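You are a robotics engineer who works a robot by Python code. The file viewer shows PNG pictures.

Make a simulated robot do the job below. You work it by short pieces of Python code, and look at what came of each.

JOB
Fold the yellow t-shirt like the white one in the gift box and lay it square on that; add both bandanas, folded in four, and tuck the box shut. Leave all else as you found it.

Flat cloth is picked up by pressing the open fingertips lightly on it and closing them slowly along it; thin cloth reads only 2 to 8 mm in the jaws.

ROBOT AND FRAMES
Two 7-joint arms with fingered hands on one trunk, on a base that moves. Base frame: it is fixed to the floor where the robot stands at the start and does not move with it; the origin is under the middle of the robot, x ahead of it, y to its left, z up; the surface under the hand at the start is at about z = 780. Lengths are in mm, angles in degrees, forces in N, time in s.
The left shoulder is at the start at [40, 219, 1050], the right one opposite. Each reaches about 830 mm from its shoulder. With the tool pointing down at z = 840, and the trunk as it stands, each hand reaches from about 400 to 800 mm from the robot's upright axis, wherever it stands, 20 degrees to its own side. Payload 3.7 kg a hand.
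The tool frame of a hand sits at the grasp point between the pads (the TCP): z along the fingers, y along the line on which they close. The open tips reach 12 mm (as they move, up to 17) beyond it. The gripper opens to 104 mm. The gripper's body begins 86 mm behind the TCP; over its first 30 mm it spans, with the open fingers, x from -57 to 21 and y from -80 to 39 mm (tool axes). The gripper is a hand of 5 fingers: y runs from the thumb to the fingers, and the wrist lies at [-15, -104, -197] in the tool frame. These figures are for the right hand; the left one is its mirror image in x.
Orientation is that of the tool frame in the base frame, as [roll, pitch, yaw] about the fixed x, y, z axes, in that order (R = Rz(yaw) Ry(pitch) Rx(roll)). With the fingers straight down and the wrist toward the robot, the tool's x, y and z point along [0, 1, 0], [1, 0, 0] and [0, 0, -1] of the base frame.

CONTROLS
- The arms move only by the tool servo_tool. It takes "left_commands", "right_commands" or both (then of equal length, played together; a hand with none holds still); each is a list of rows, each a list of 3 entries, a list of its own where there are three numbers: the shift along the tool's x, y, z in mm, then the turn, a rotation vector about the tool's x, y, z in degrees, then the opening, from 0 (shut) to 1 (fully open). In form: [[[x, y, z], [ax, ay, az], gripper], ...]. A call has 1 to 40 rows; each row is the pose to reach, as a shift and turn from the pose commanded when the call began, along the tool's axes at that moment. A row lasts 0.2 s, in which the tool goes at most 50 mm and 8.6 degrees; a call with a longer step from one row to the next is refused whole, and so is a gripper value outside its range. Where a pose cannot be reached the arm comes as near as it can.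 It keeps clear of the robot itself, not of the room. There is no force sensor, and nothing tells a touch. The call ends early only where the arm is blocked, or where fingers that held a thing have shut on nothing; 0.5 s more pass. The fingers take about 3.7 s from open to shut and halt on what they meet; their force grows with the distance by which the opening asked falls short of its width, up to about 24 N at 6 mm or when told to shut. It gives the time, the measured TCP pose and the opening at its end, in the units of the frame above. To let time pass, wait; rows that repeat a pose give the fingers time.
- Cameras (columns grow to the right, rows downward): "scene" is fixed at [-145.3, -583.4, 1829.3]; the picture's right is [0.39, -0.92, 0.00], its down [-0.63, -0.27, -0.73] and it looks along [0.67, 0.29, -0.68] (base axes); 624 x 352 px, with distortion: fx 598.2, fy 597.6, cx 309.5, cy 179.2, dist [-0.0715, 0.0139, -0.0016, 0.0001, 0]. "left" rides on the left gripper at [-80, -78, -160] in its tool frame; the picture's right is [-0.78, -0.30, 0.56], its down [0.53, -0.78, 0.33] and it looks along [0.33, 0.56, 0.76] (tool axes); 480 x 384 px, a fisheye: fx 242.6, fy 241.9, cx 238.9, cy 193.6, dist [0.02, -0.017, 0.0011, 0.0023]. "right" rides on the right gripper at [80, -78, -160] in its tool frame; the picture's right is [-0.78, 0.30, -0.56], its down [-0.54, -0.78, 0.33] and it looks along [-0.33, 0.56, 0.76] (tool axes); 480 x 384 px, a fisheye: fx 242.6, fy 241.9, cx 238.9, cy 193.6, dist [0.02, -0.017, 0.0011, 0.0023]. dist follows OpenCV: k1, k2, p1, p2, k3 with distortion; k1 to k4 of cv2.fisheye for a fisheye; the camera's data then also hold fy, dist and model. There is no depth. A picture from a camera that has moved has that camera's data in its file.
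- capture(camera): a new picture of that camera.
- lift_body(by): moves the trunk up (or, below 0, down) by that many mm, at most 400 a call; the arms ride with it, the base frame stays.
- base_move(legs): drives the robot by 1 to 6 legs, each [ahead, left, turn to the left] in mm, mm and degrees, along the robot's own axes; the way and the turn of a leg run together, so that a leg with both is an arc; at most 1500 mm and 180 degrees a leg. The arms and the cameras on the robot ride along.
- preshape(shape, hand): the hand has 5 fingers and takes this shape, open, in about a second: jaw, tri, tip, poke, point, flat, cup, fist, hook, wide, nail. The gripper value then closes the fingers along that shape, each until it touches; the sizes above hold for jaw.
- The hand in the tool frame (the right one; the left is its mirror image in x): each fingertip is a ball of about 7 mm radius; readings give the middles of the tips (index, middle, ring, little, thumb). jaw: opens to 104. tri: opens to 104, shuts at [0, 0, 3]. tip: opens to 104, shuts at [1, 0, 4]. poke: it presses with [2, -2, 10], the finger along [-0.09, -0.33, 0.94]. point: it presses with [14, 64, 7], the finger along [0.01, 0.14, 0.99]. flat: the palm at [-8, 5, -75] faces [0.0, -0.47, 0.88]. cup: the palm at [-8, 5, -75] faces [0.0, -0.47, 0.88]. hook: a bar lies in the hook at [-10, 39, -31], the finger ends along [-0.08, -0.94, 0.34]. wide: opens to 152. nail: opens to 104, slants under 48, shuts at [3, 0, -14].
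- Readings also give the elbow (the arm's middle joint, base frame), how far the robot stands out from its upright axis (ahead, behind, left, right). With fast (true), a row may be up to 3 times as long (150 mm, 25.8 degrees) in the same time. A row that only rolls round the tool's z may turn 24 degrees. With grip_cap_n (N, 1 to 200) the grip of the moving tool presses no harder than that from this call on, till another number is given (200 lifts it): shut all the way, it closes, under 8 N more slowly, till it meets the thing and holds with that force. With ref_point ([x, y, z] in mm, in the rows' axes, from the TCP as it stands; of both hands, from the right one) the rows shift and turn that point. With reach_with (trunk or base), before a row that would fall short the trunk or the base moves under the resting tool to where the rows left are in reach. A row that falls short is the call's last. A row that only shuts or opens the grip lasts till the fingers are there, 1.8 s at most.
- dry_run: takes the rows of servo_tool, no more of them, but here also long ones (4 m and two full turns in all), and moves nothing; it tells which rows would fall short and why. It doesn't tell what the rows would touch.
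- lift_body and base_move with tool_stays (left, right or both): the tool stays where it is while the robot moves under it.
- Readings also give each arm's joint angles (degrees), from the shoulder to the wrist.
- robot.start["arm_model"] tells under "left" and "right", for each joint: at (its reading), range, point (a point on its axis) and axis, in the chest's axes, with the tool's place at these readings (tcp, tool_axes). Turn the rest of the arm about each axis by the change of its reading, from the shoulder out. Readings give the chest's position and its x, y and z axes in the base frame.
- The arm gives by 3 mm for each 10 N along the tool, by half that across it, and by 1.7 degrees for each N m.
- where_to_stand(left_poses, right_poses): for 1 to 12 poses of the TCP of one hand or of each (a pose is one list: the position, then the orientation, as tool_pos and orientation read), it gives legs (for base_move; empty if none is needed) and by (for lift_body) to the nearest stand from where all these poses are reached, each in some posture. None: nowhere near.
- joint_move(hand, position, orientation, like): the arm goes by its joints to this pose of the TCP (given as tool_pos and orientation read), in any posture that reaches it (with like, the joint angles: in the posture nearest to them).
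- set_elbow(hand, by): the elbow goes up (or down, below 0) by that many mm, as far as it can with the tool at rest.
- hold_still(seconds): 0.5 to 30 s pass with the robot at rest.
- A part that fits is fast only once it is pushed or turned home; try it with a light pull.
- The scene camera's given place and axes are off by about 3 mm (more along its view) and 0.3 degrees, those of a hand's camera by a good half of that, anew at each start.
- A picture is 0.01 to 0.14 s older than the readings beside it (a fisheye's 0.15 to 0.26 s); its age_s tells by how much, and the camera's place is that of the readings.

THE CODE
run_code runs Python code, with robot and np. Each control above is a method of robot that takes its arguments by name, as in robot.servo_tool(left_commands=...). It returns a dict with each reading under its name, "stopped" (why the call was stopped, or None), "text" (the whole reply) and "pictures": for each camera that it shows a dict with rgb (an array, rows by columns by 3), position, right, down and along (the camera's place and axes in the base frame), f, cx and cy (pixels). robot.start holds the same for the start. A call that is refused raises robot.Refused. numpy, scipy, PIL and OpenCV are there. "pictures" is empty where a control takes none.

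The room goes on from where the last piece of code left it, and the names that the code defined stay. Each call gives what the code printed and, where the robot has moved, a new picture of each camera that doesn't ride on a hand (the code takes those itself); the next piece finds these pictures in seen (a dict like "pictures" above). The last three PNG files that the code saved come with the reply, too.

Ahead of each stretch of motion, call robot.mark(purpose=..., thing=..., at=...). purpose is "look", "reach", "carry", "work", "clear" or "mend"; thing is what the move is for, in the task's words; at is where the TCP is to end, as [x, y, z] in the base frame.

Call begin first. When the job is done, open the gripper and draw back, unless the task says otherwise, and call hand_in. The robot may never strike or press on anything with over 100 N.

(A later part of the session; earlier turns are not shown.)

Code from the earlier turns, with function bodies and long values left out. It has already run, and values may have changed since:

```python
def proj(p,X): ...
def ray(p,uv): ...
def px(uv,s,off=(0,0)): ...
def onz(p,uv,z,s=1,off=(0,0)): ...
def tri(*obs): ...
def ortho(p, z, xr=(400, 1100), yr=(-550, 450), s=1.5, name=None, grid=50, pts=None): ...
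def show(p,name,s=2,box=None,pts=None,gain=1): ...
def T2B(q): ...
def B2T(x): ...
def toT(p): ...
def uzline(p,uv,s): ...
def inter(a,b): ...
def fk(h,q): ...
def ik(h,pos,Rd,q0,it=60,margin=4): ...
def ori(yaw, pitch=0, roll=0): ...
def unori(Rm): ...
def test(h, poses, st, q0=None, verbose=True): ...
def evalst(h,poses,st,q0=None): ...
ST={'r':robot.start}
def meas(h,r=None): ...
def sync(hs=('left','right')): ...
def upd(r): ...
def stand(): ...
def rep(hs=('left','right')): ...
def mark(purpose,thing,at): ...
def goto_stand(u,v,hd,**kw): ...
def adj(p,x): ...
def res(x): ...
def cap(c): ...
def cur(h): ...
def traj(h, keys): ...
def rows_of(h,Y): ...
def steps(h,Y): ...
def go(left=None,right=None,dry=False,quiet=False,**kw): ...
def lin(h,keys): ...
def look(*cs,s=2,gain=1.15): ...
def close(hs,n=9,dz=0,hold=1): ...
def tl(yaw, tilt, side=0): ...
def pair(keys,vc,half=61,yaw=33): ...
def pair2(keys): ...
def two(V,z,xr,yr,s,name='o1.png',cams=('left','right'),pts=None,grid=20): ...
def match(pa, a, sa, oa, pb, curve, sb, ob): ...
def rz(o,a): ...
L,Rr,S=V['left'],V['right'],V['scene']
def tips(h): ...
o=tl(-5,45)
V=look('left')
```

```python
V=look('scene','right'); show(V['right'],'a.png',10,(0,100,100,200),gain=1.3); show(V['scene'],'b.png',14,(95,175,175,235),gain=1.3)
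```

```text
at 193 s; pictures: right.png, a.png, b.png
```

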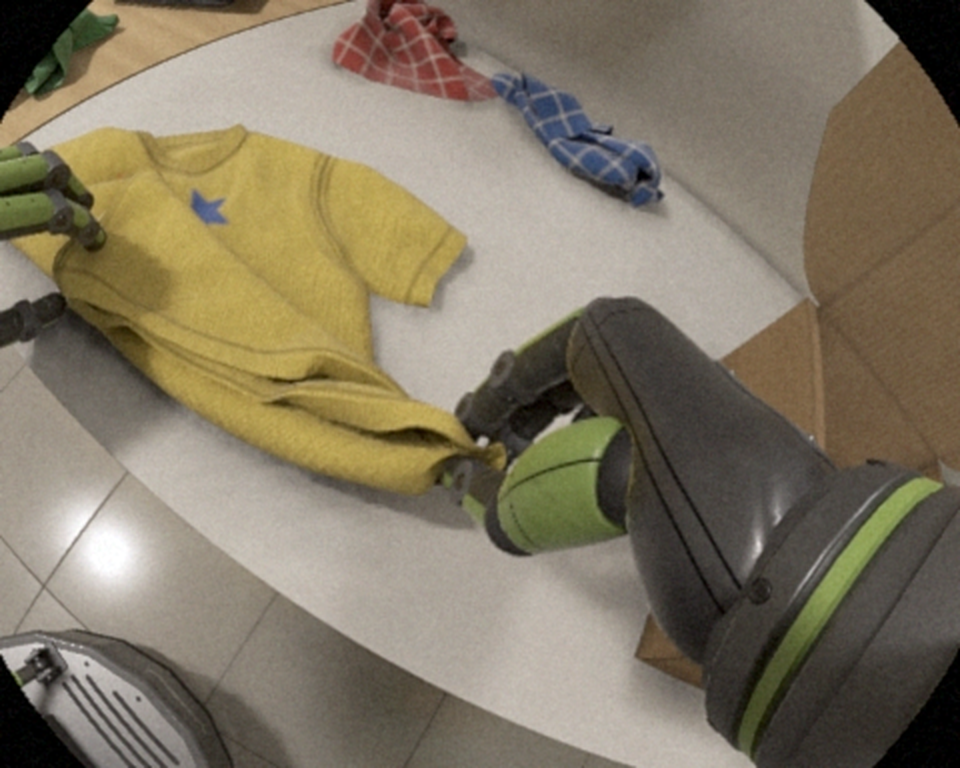

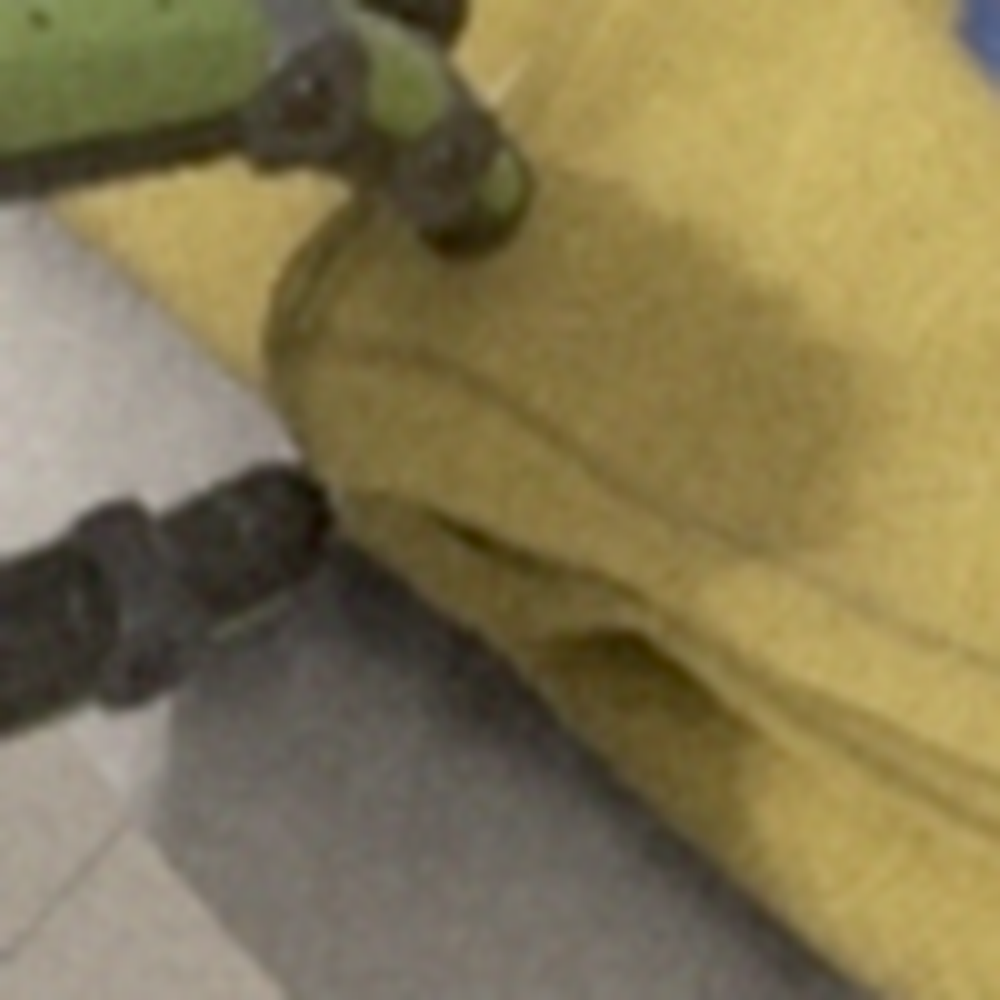

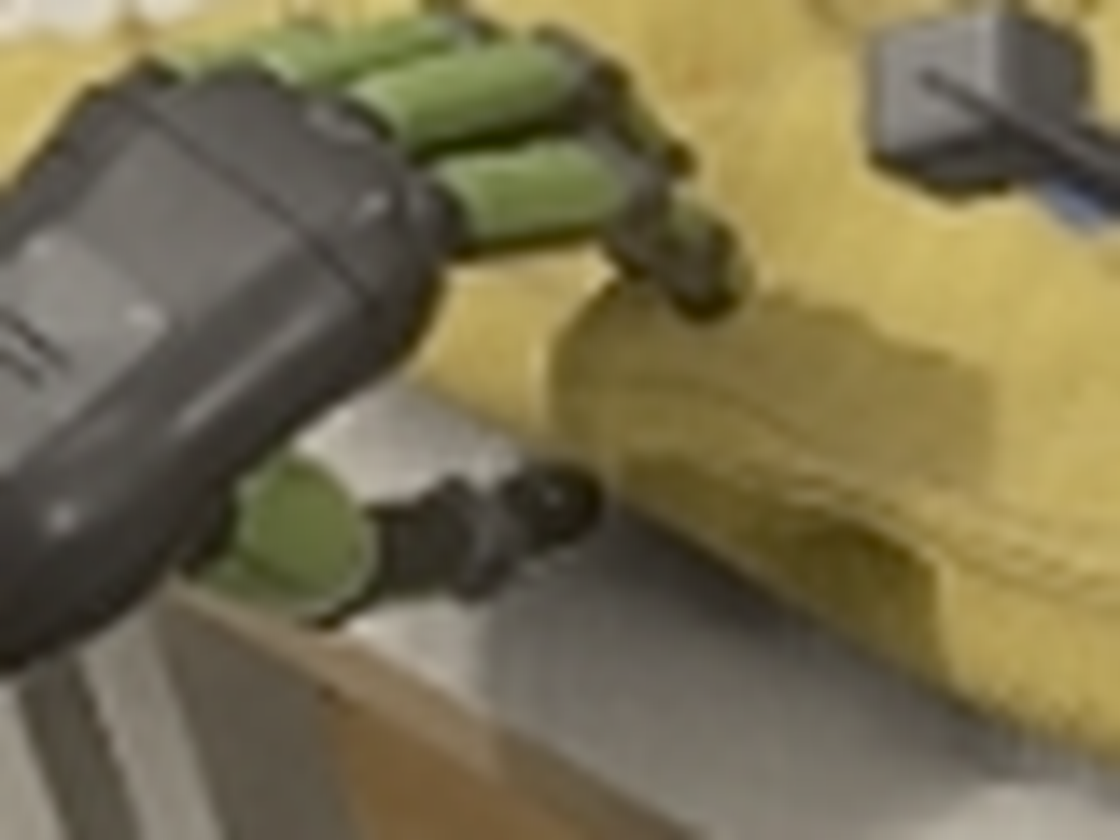

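```python
r=go(left=[(3,[579,301,805]+tl(-5,38)+[0.2]),(7,[578,301,809]+tl(-5,34)+[0.0]),(8,[578,301,809]+tl(-5,34)+[0.0])])
print(r['left_fingertips'])
V=look('left','right');show(V['left'],'b.png',8,(200,170,330,300),gain=1.4);show(V['right'],'a.png',10,(0,100,100,200),gain=1.3)
```

```text
t 195.3 stopped None stand [  45.6  220.8  -14.6 1150.2]
  left [577.5 300.5 809.3] [-6.1 34.1  3.4] w 8.6 | meas-cmd [-0.5 -0.5  0.3] q [  57   49 -102  118  -20  -83  106] elb [ 375.  596. 1026.]
  wall 22s
[[-5.0, 12.7, 4.1], [10.7, 8.9, 1.8], [27.1, 7.5, -0.4], [42.7, 9.0, -11.6], [-1.7, -0.9, -0.8]]
at 196 s; pictures: scene, right.png, b.png, a.png
```

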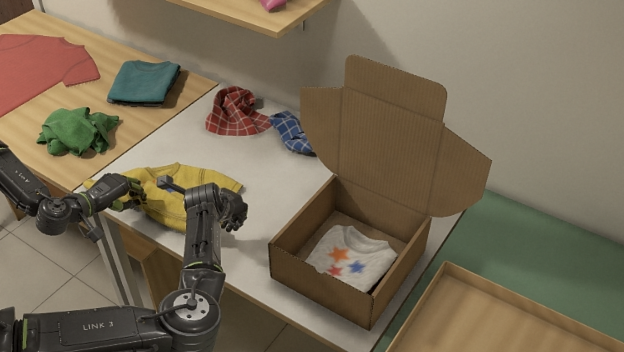

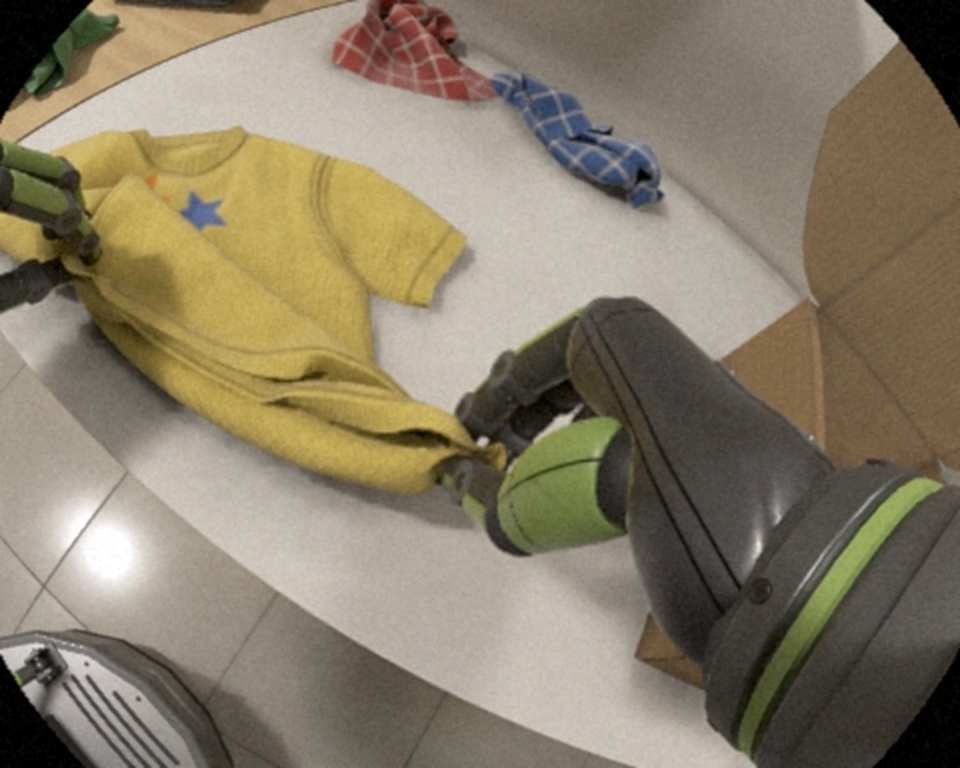

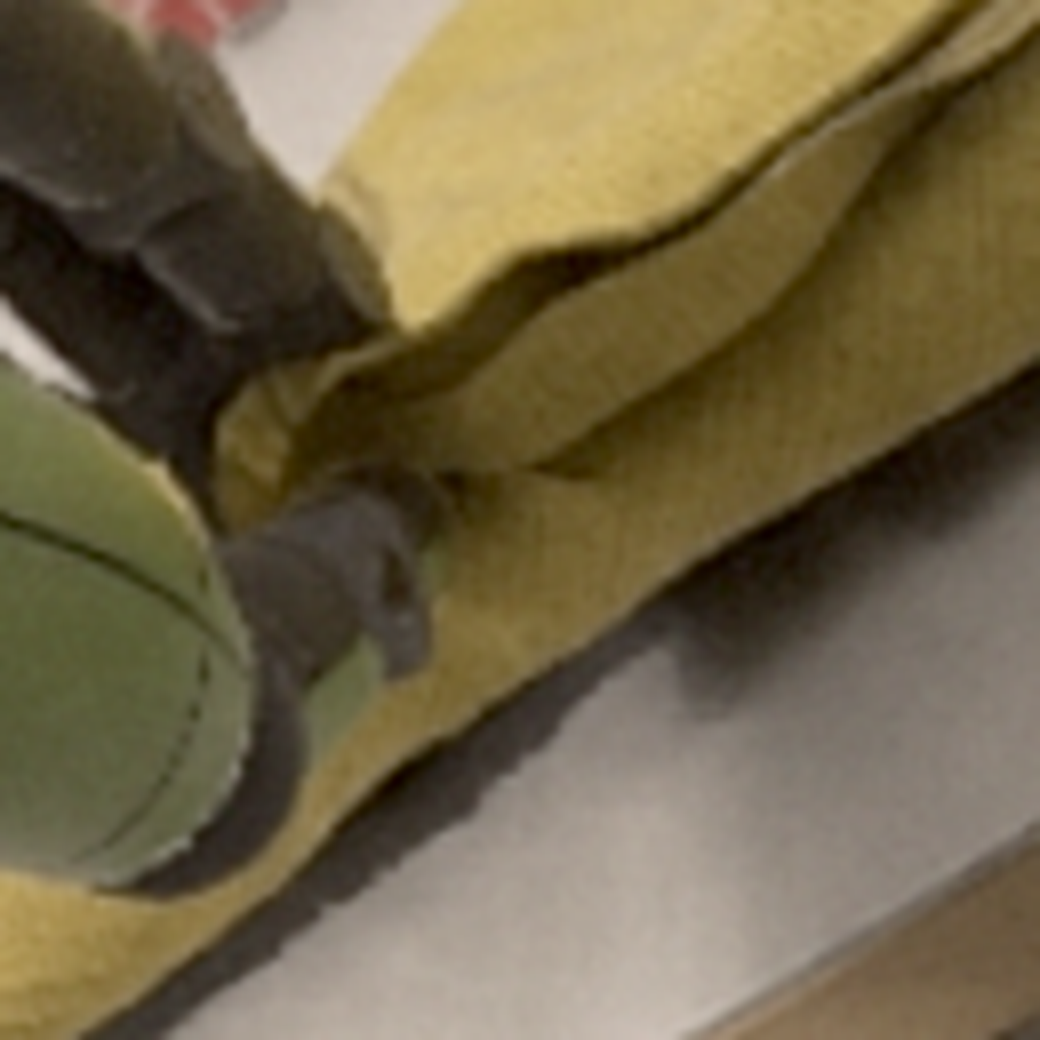

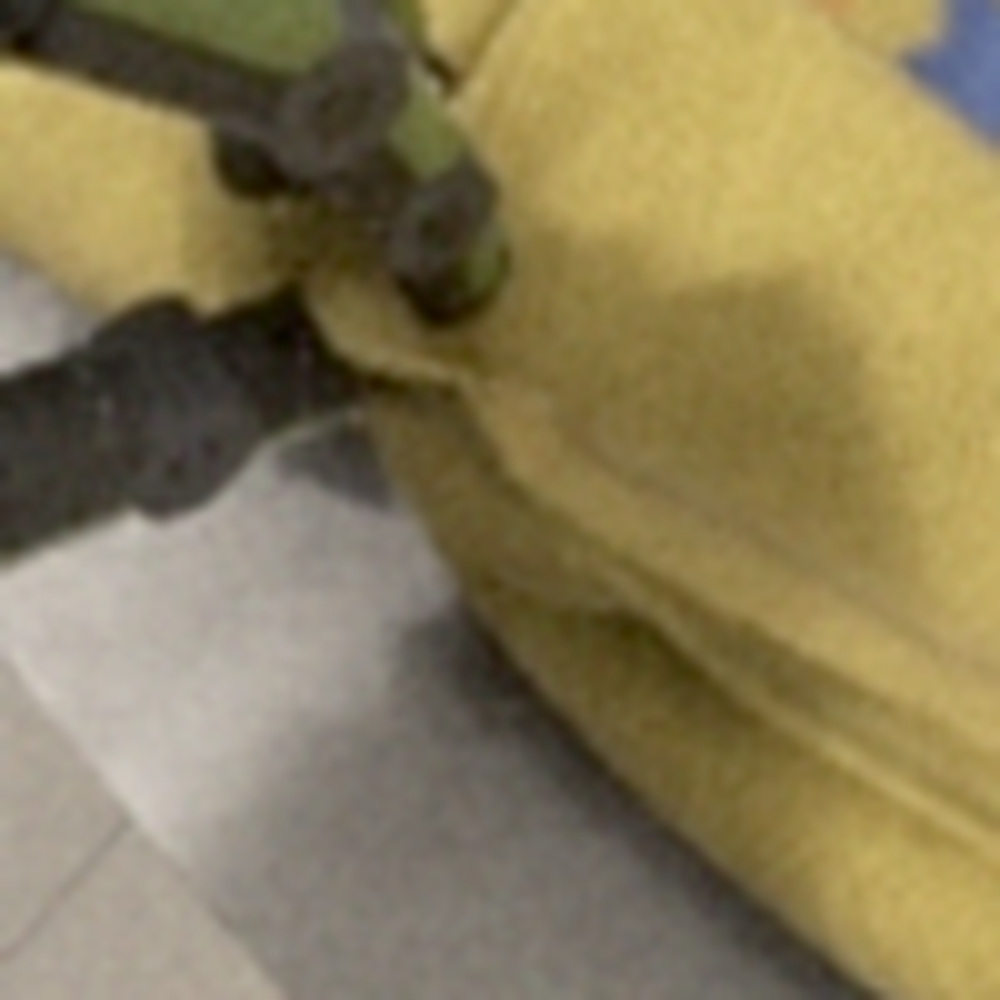

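```python
mark('work','yellow t-shirt',[560,352,950])
r=go(left=[(2,[574,303,835]+tl(-6,33)+[0]),(6,[555,352,950]+tl(-10,22)+[0])],right=[(2,[602,76,855,10,0,12,0]),(6,[565,100,950,10,5,8,0])])
V=look('scene','left','right')
```

```text
t 198.1 stopped None stand [  45.5  220.8  -14.6 1150.3]
  left [554.2 352.1 949.8] [-10.9  21.6   4.2] w 1.0 | meas-cmd [-0.8  0.1 -0.2] q [ 79  69 -91 138  20 -77  83] elb [ 337.  673. 1125.]
  right [564.7  99.7 950.5] [10.1  5.   8.1] w 4.0 | meas-cmd [-0.3 -0.3  0.5] q [ 82  28 -82 100  56 -62  55] elb [ 272. -197. 1111.]
  wall 33s
at 199 s; pictures: scene, scene_z.png, left.png, right.png
```

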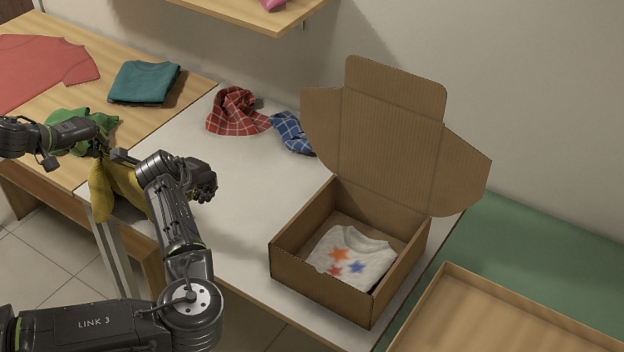

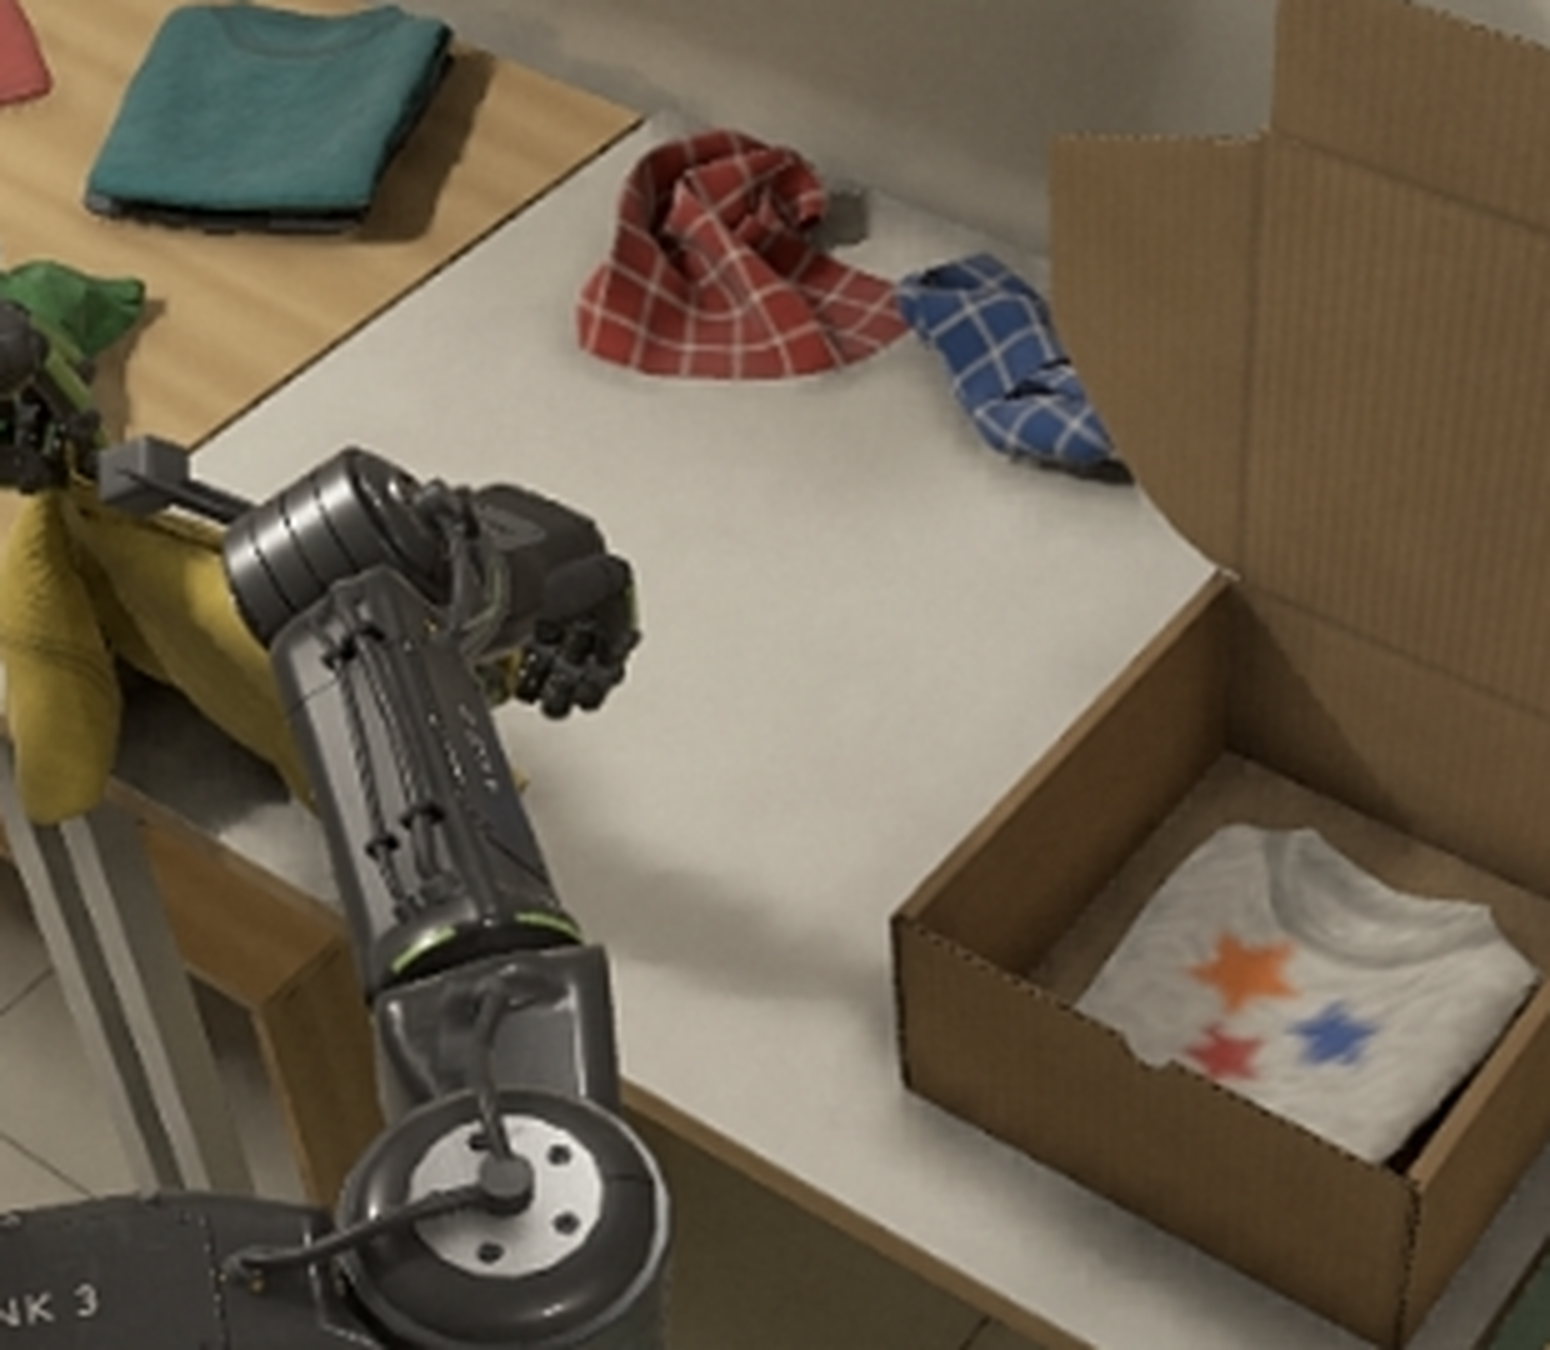

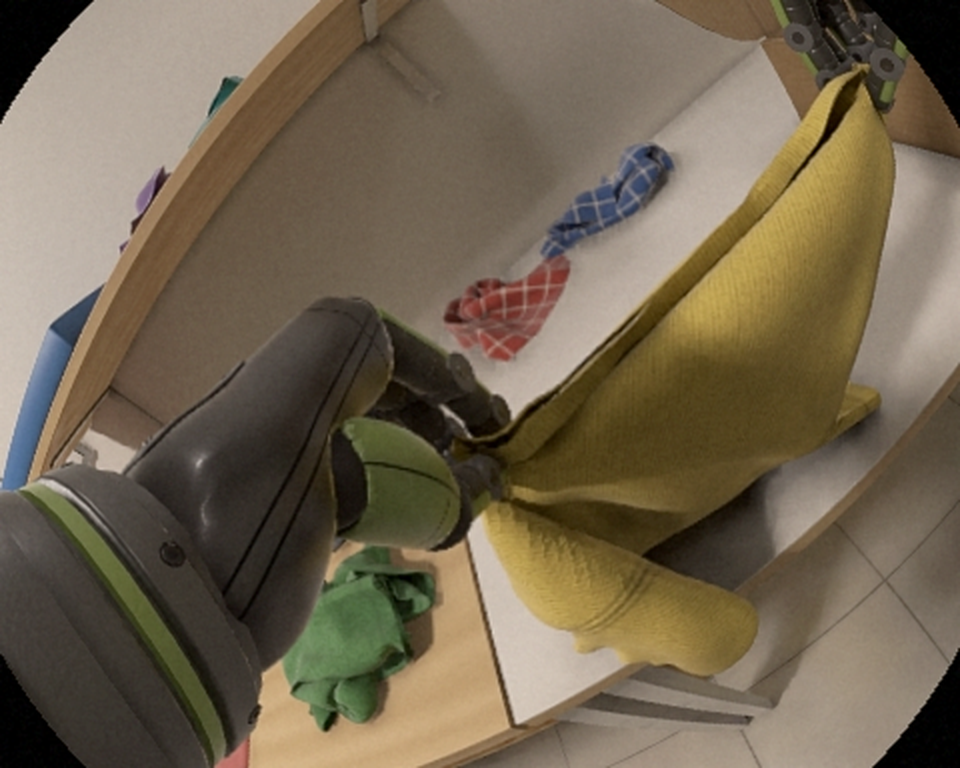

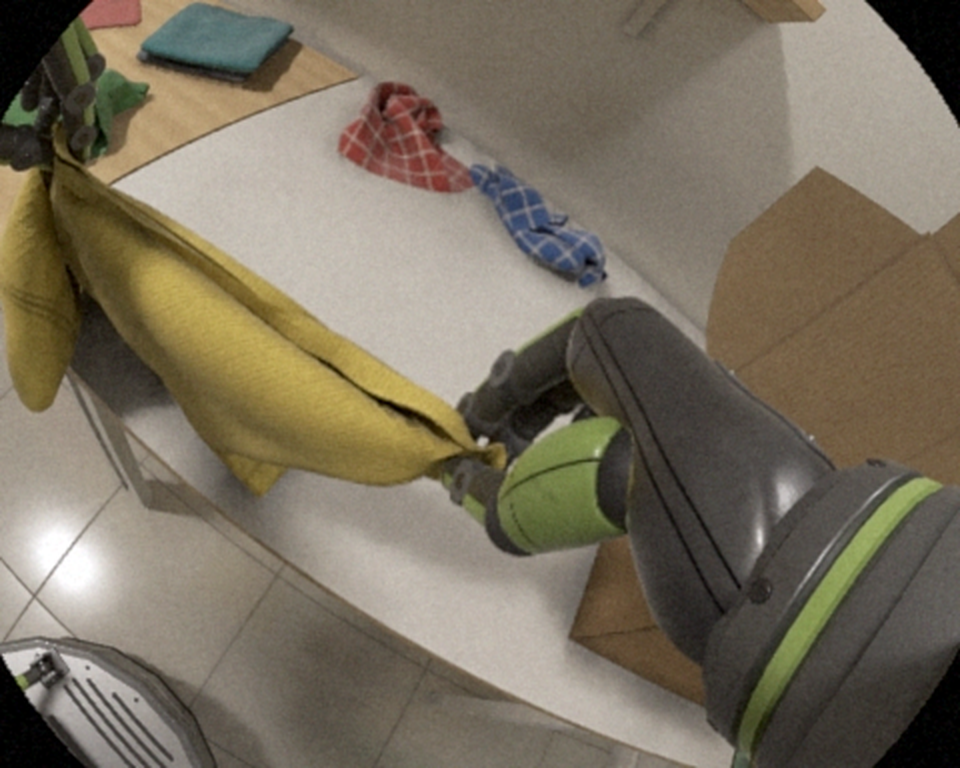

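```python
print(ST['r']['left_fingertips'])
show(V['left'],'b.png',12,(205,190,295,280),gain=1.6,pts=tips('left'));show(V['right'],'a.png',14,(0,35,70,115),gain=1.6,pts=tips('left'));show(V['scene'],'c.png',16,(75,125,135,185),gain=1.6,pts=tips('left'))
```

```text
[[-12.1, 8.9, 4.2], [12.3, 8.1, 3.0], [26.9, 2.0, 0.6], [42.3, 4.0, -12.0], [-1.1, 1.7, -0.3]]
at 199 s; pictures: b.png, a.png, c.png
```

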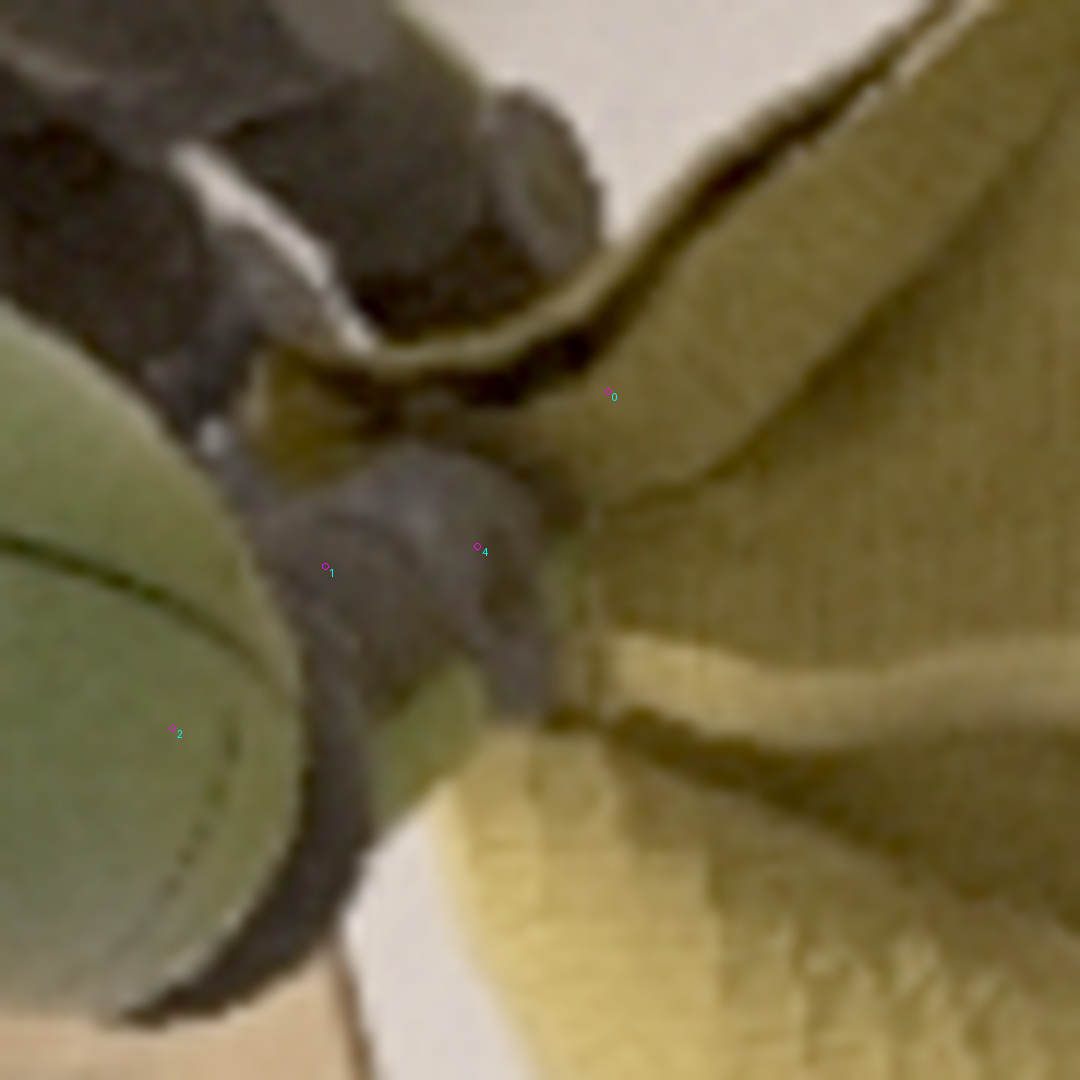

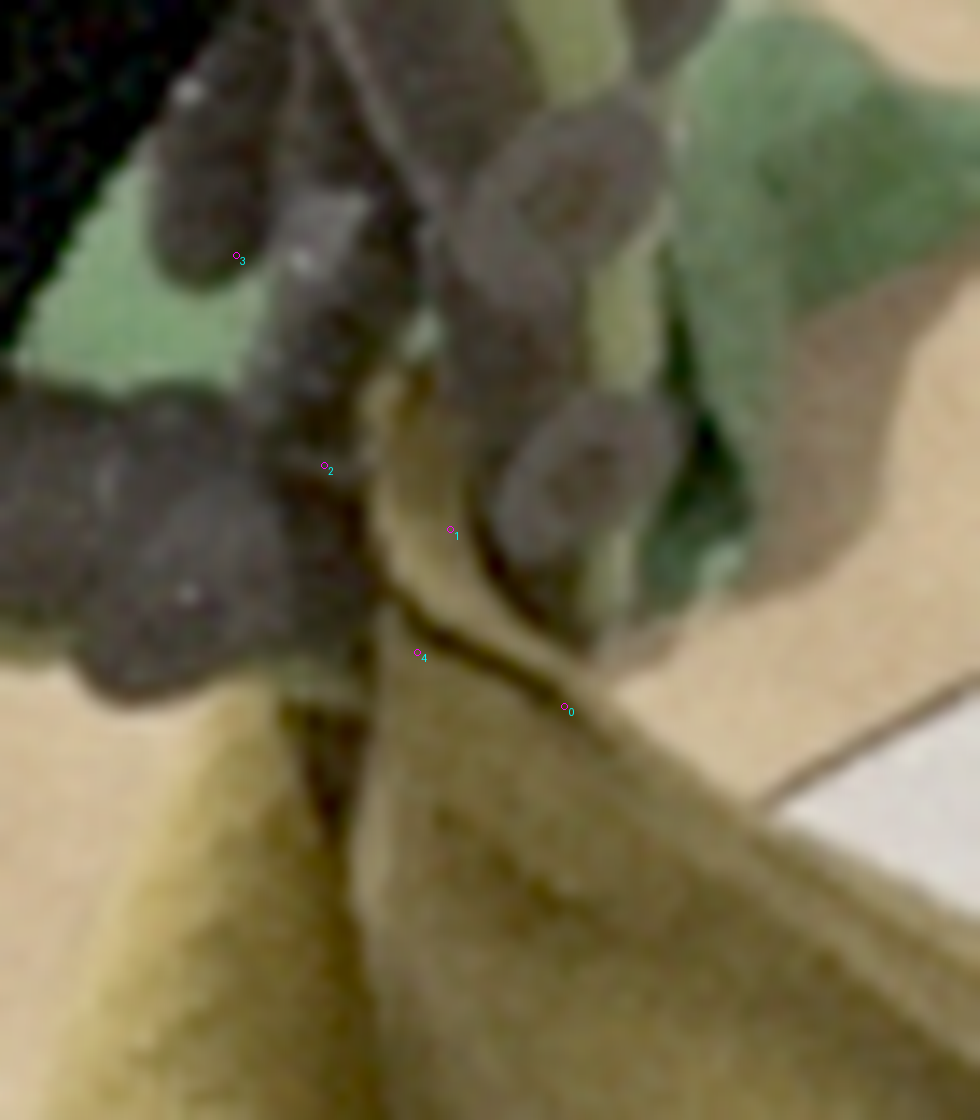

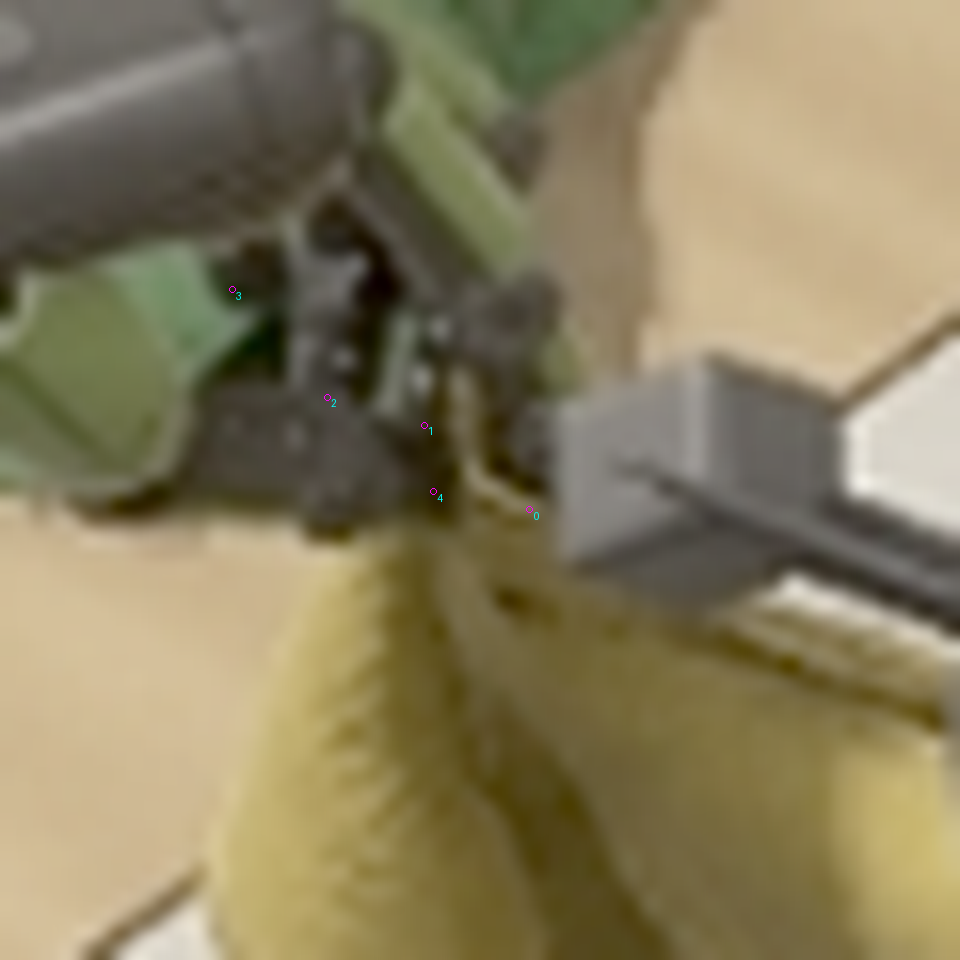

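```python
mark('mend','yellow t-shirt',[695,368,840])
r=go(left=[(4,[660,362,915]+tl(-15,15)+[0]),(7,[700,370,838]+tl(-20,10)+[0])],right=[(4,[650,115,920,14,5,8,0]),(7,[672,135,870,20,5,6,0])])
V=look('scene','left','right')
```

```text
t 201.1 stopped None stand [  45.5  220.8  -14.6 1149.9]
  left [699.5 370.6 838.6] [-20.1   9.6   3.4] w 0.3 | meas-cmd [-0.5  0.6  0.6] q [ 78  57 -97  92  41 -40  55] elb [ 381.  626. 1108.]
  right [671.3 135.2 870.8] [20.1  5.2  6. ] w 4.0 | meas-cmd [-0.7  0.2  0.8] q [ 77   8 -84  59  67 -45  22] elb [ 320.  -99. 1079.]
  wall 21s
at 201 s; pictures: scene, scene_z.png, left.png, right.png
```

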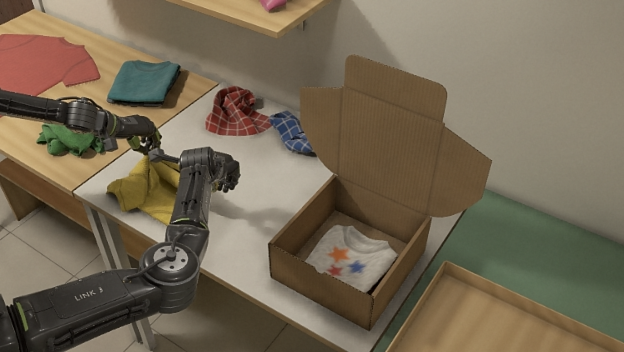

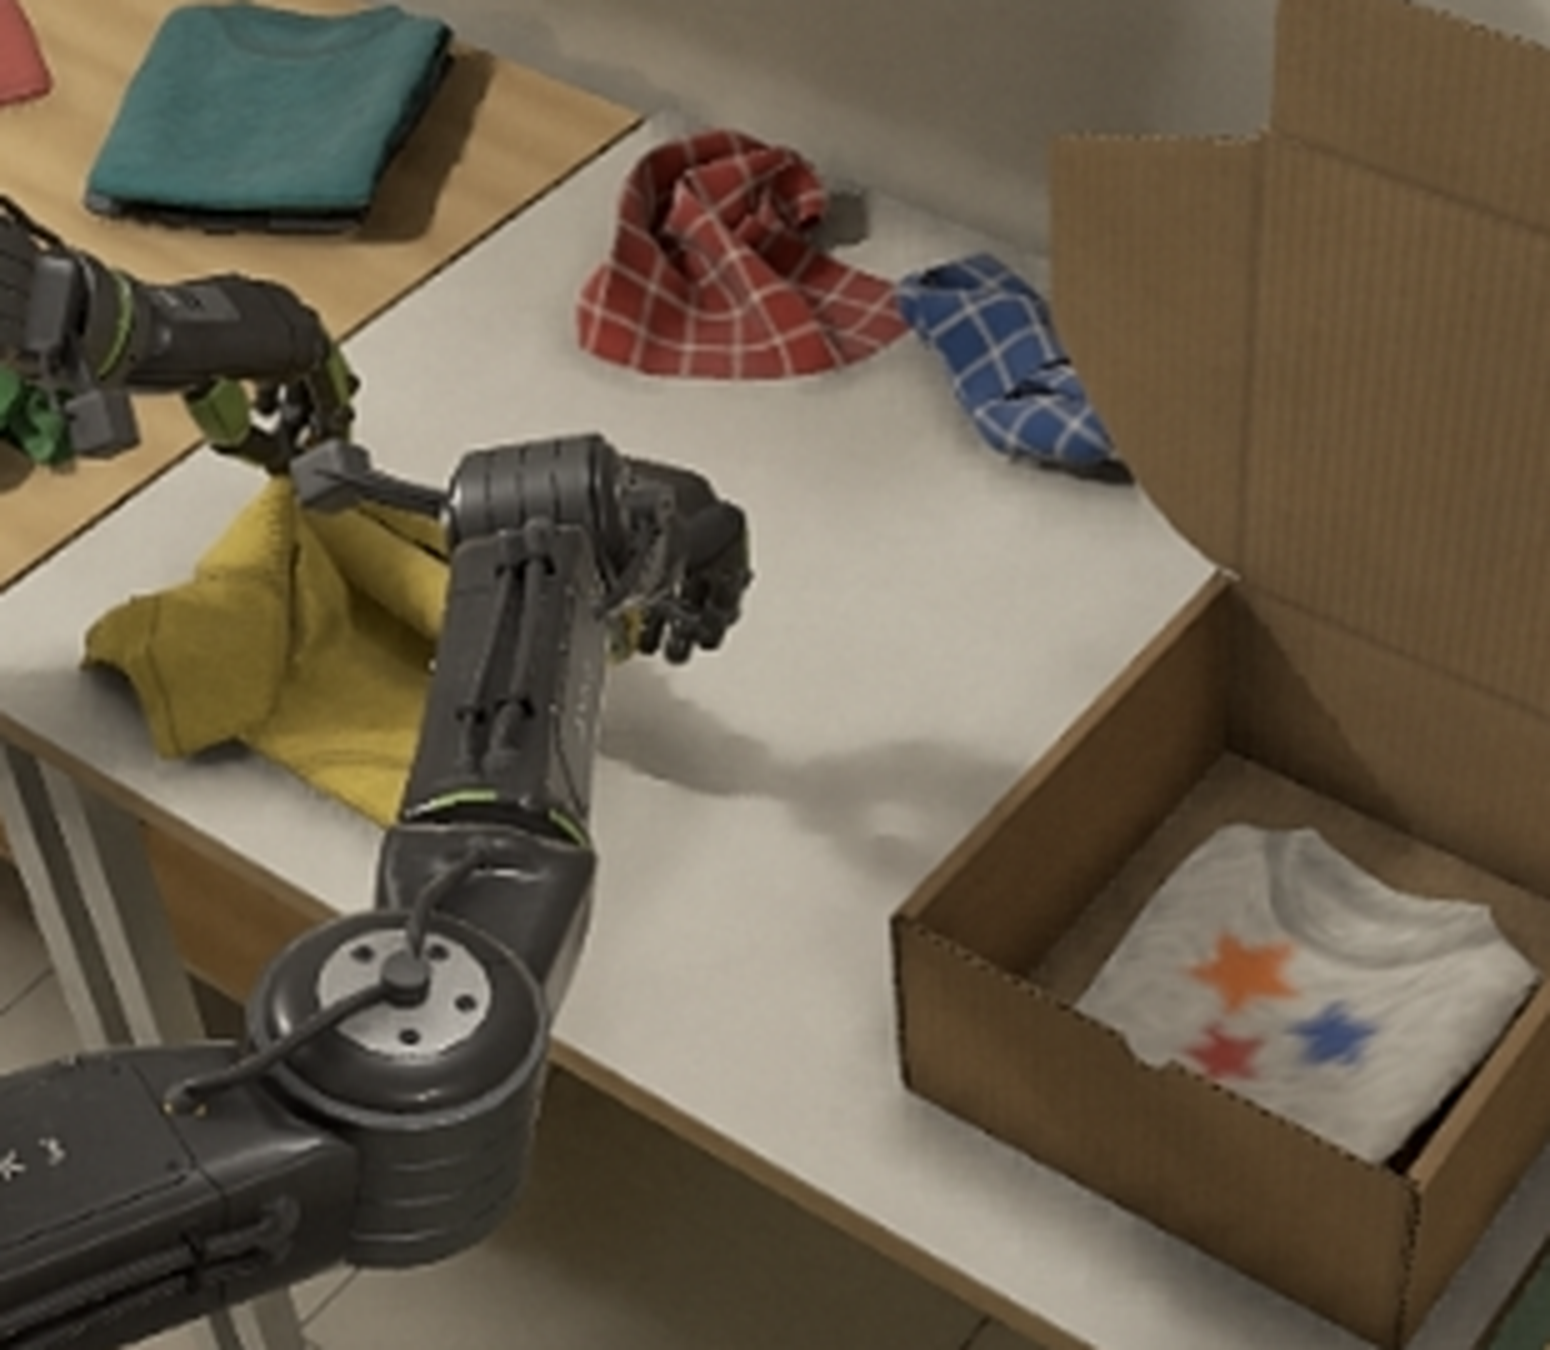

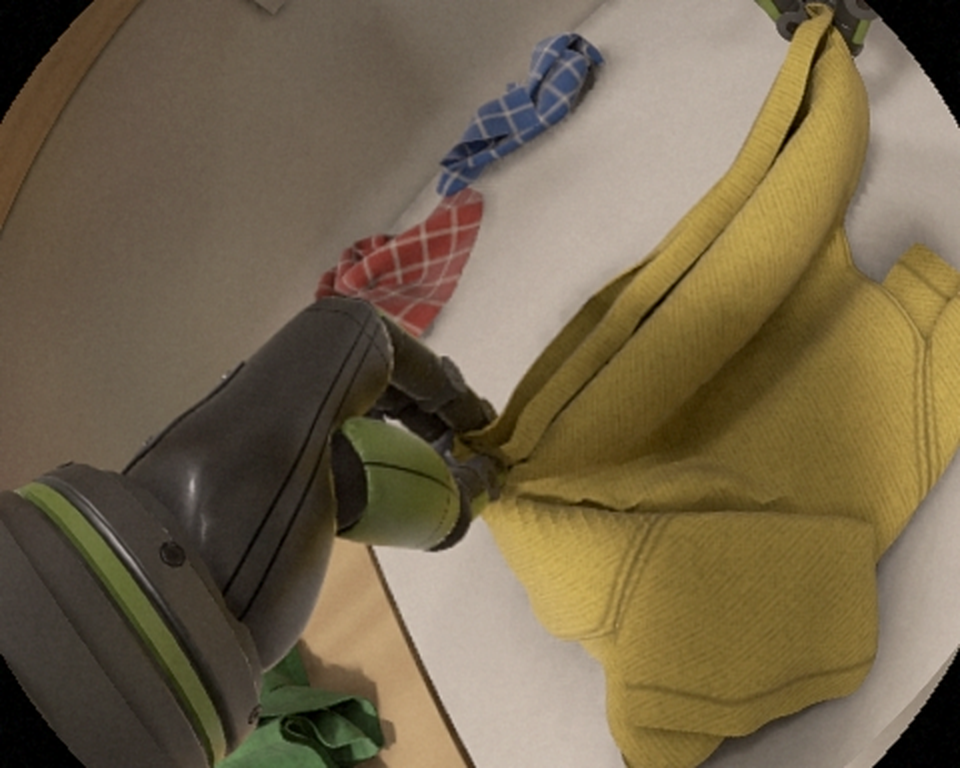

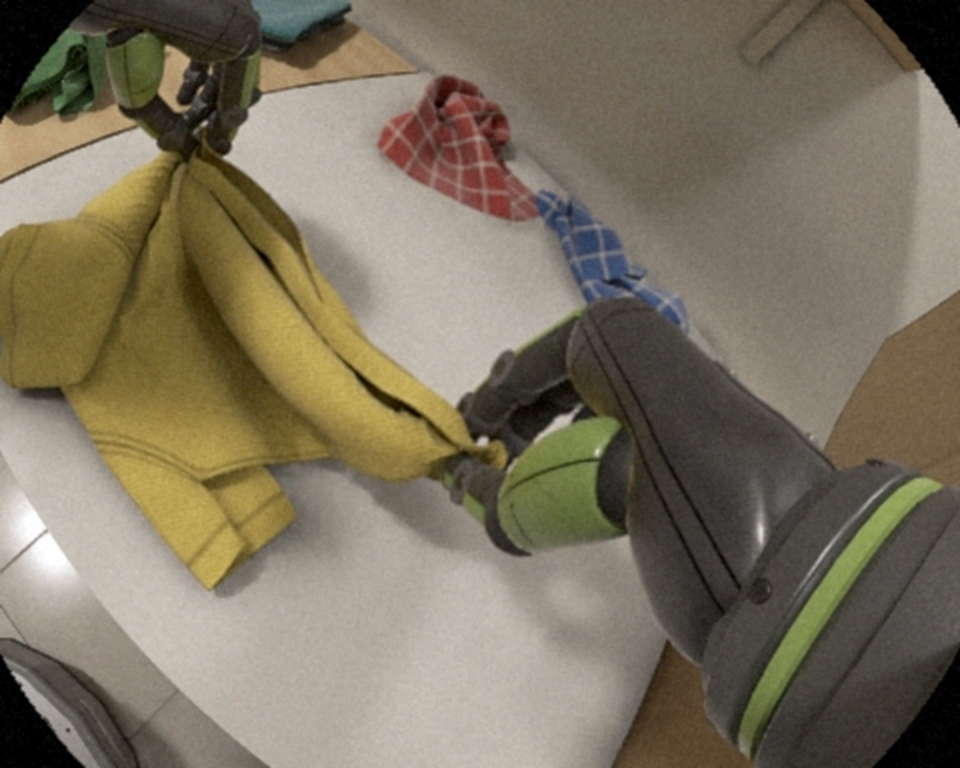

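```python
mark('mend','yellow t-shirt',[603,262,792])
r=go(right=[(4,[612,240,850,32,3,2,0]),(7,[603,262,798,35,0,0,0]),(8,[603,262,792,35,0,0,0])])
V=look('left','right')
```

```text
t 203.2 stopped None stand [  45.6  220.7  -14.6 1150.1]
  right [603.8 262.4 798.2] [34.9  0.4 -0.2] w 4.3 | meas-cmd [0.8 0.4 6.2] q [ 71  -6 -91  58  60 -45  23] elb [ 328.  -23. 1049.]
  wall 29s
at 203 s; pictures: scene, left.png, right.png
```

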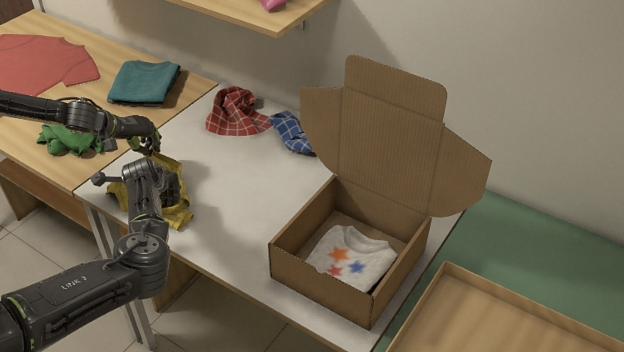

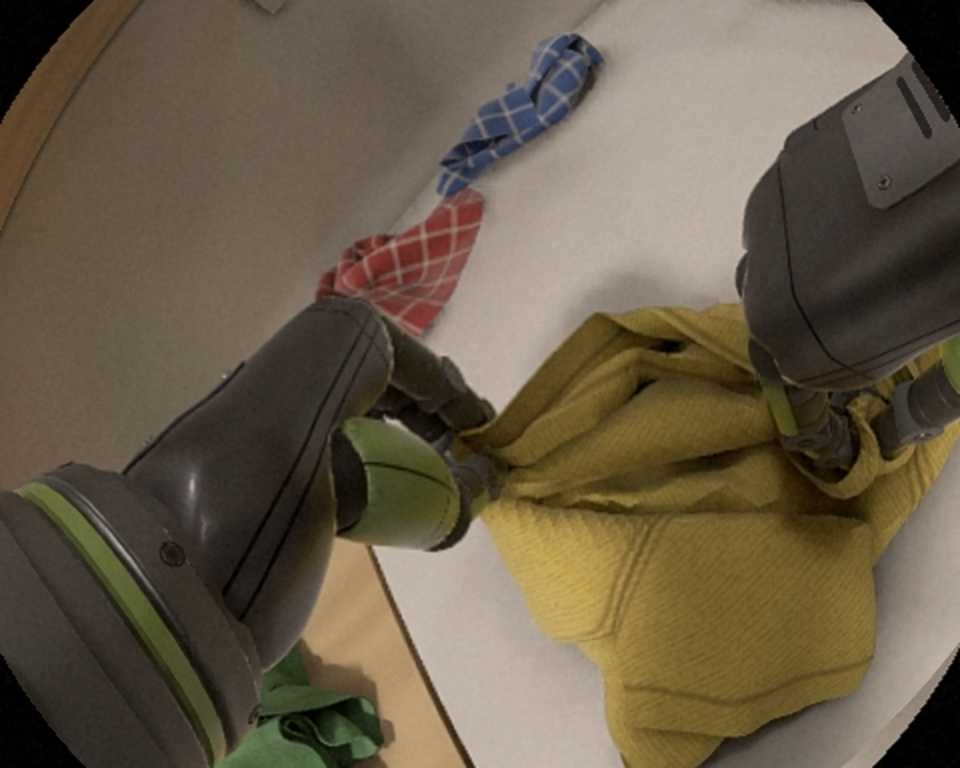

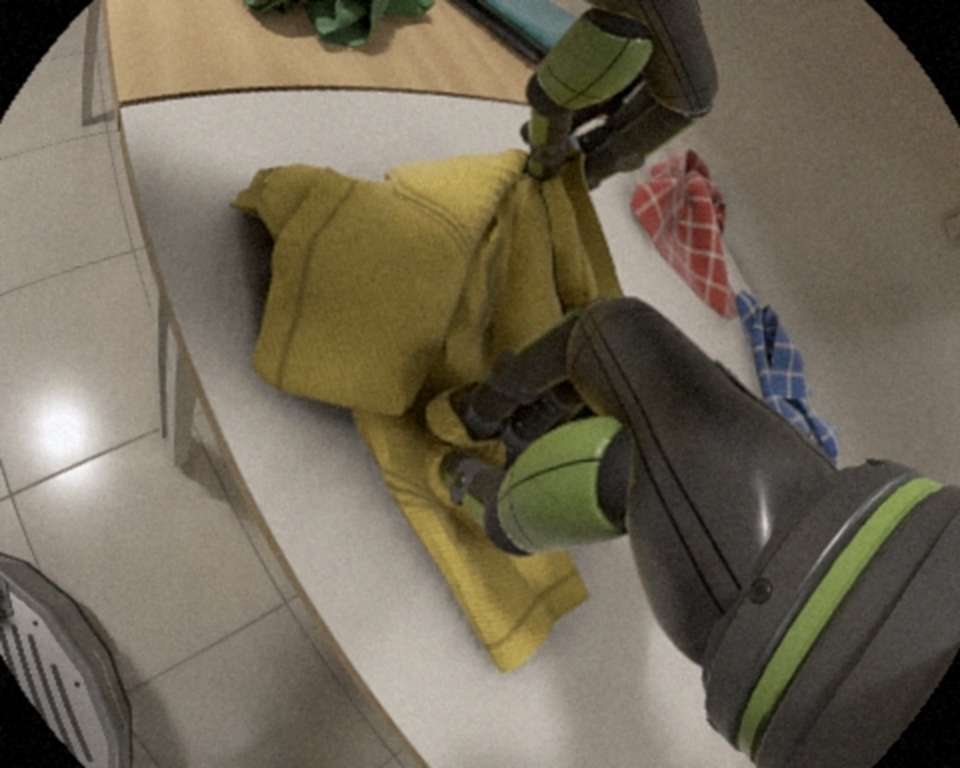

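```python
mark('mend','yellow t-shirt',[710,388,905])
r=go(left=[(6,[710,388,905]+tl(-20,-2,-15)+[0])],grip_cap_n=4)
print(r['left_fingertips']); rep()
V=look('left','right')
```

```text
t 204.7 stopped None stand [  45.6  220.8  -14.6 1150. ]
  left [709.2 388.6 905.6] [-19.9   3.1 -14.7] w 0.0 | meas-cmd [-0.8  0.6  0.6] q [ 84  60 -93  81  91 -39  19] elb [ 374.  639. 1133.]
  wall 28s
[[-7.2, 9.4, 4.7], [10.5, 8.4, 3.8], [26.9, 2.0, 0.6], [42.3, 4.0, -12.0], [1.3, -2.5, 1.1]]
t 204.7 stopped None stand [  45.6  220.8  -14.6 1150. ]
  left [709.2 388.6 905.6] [-19.9   3.1 -14.7] w 0.0 | meas-cmd [-0.8  0.6  0.6] q [ 84  60 -93  81  91 -39  19] elb [ 374.  639. 1133.]
  right [604.  262.7 798.1] [34.9  0.3 -0.3] w 4.3 | meas-cmd [1.  0.7 6.1] q [ 71  -6 -91  58  60 -45  23] elb [ 328.  -23. 1049.]
at 205 s; pictures: scene, left.png, right.png
```

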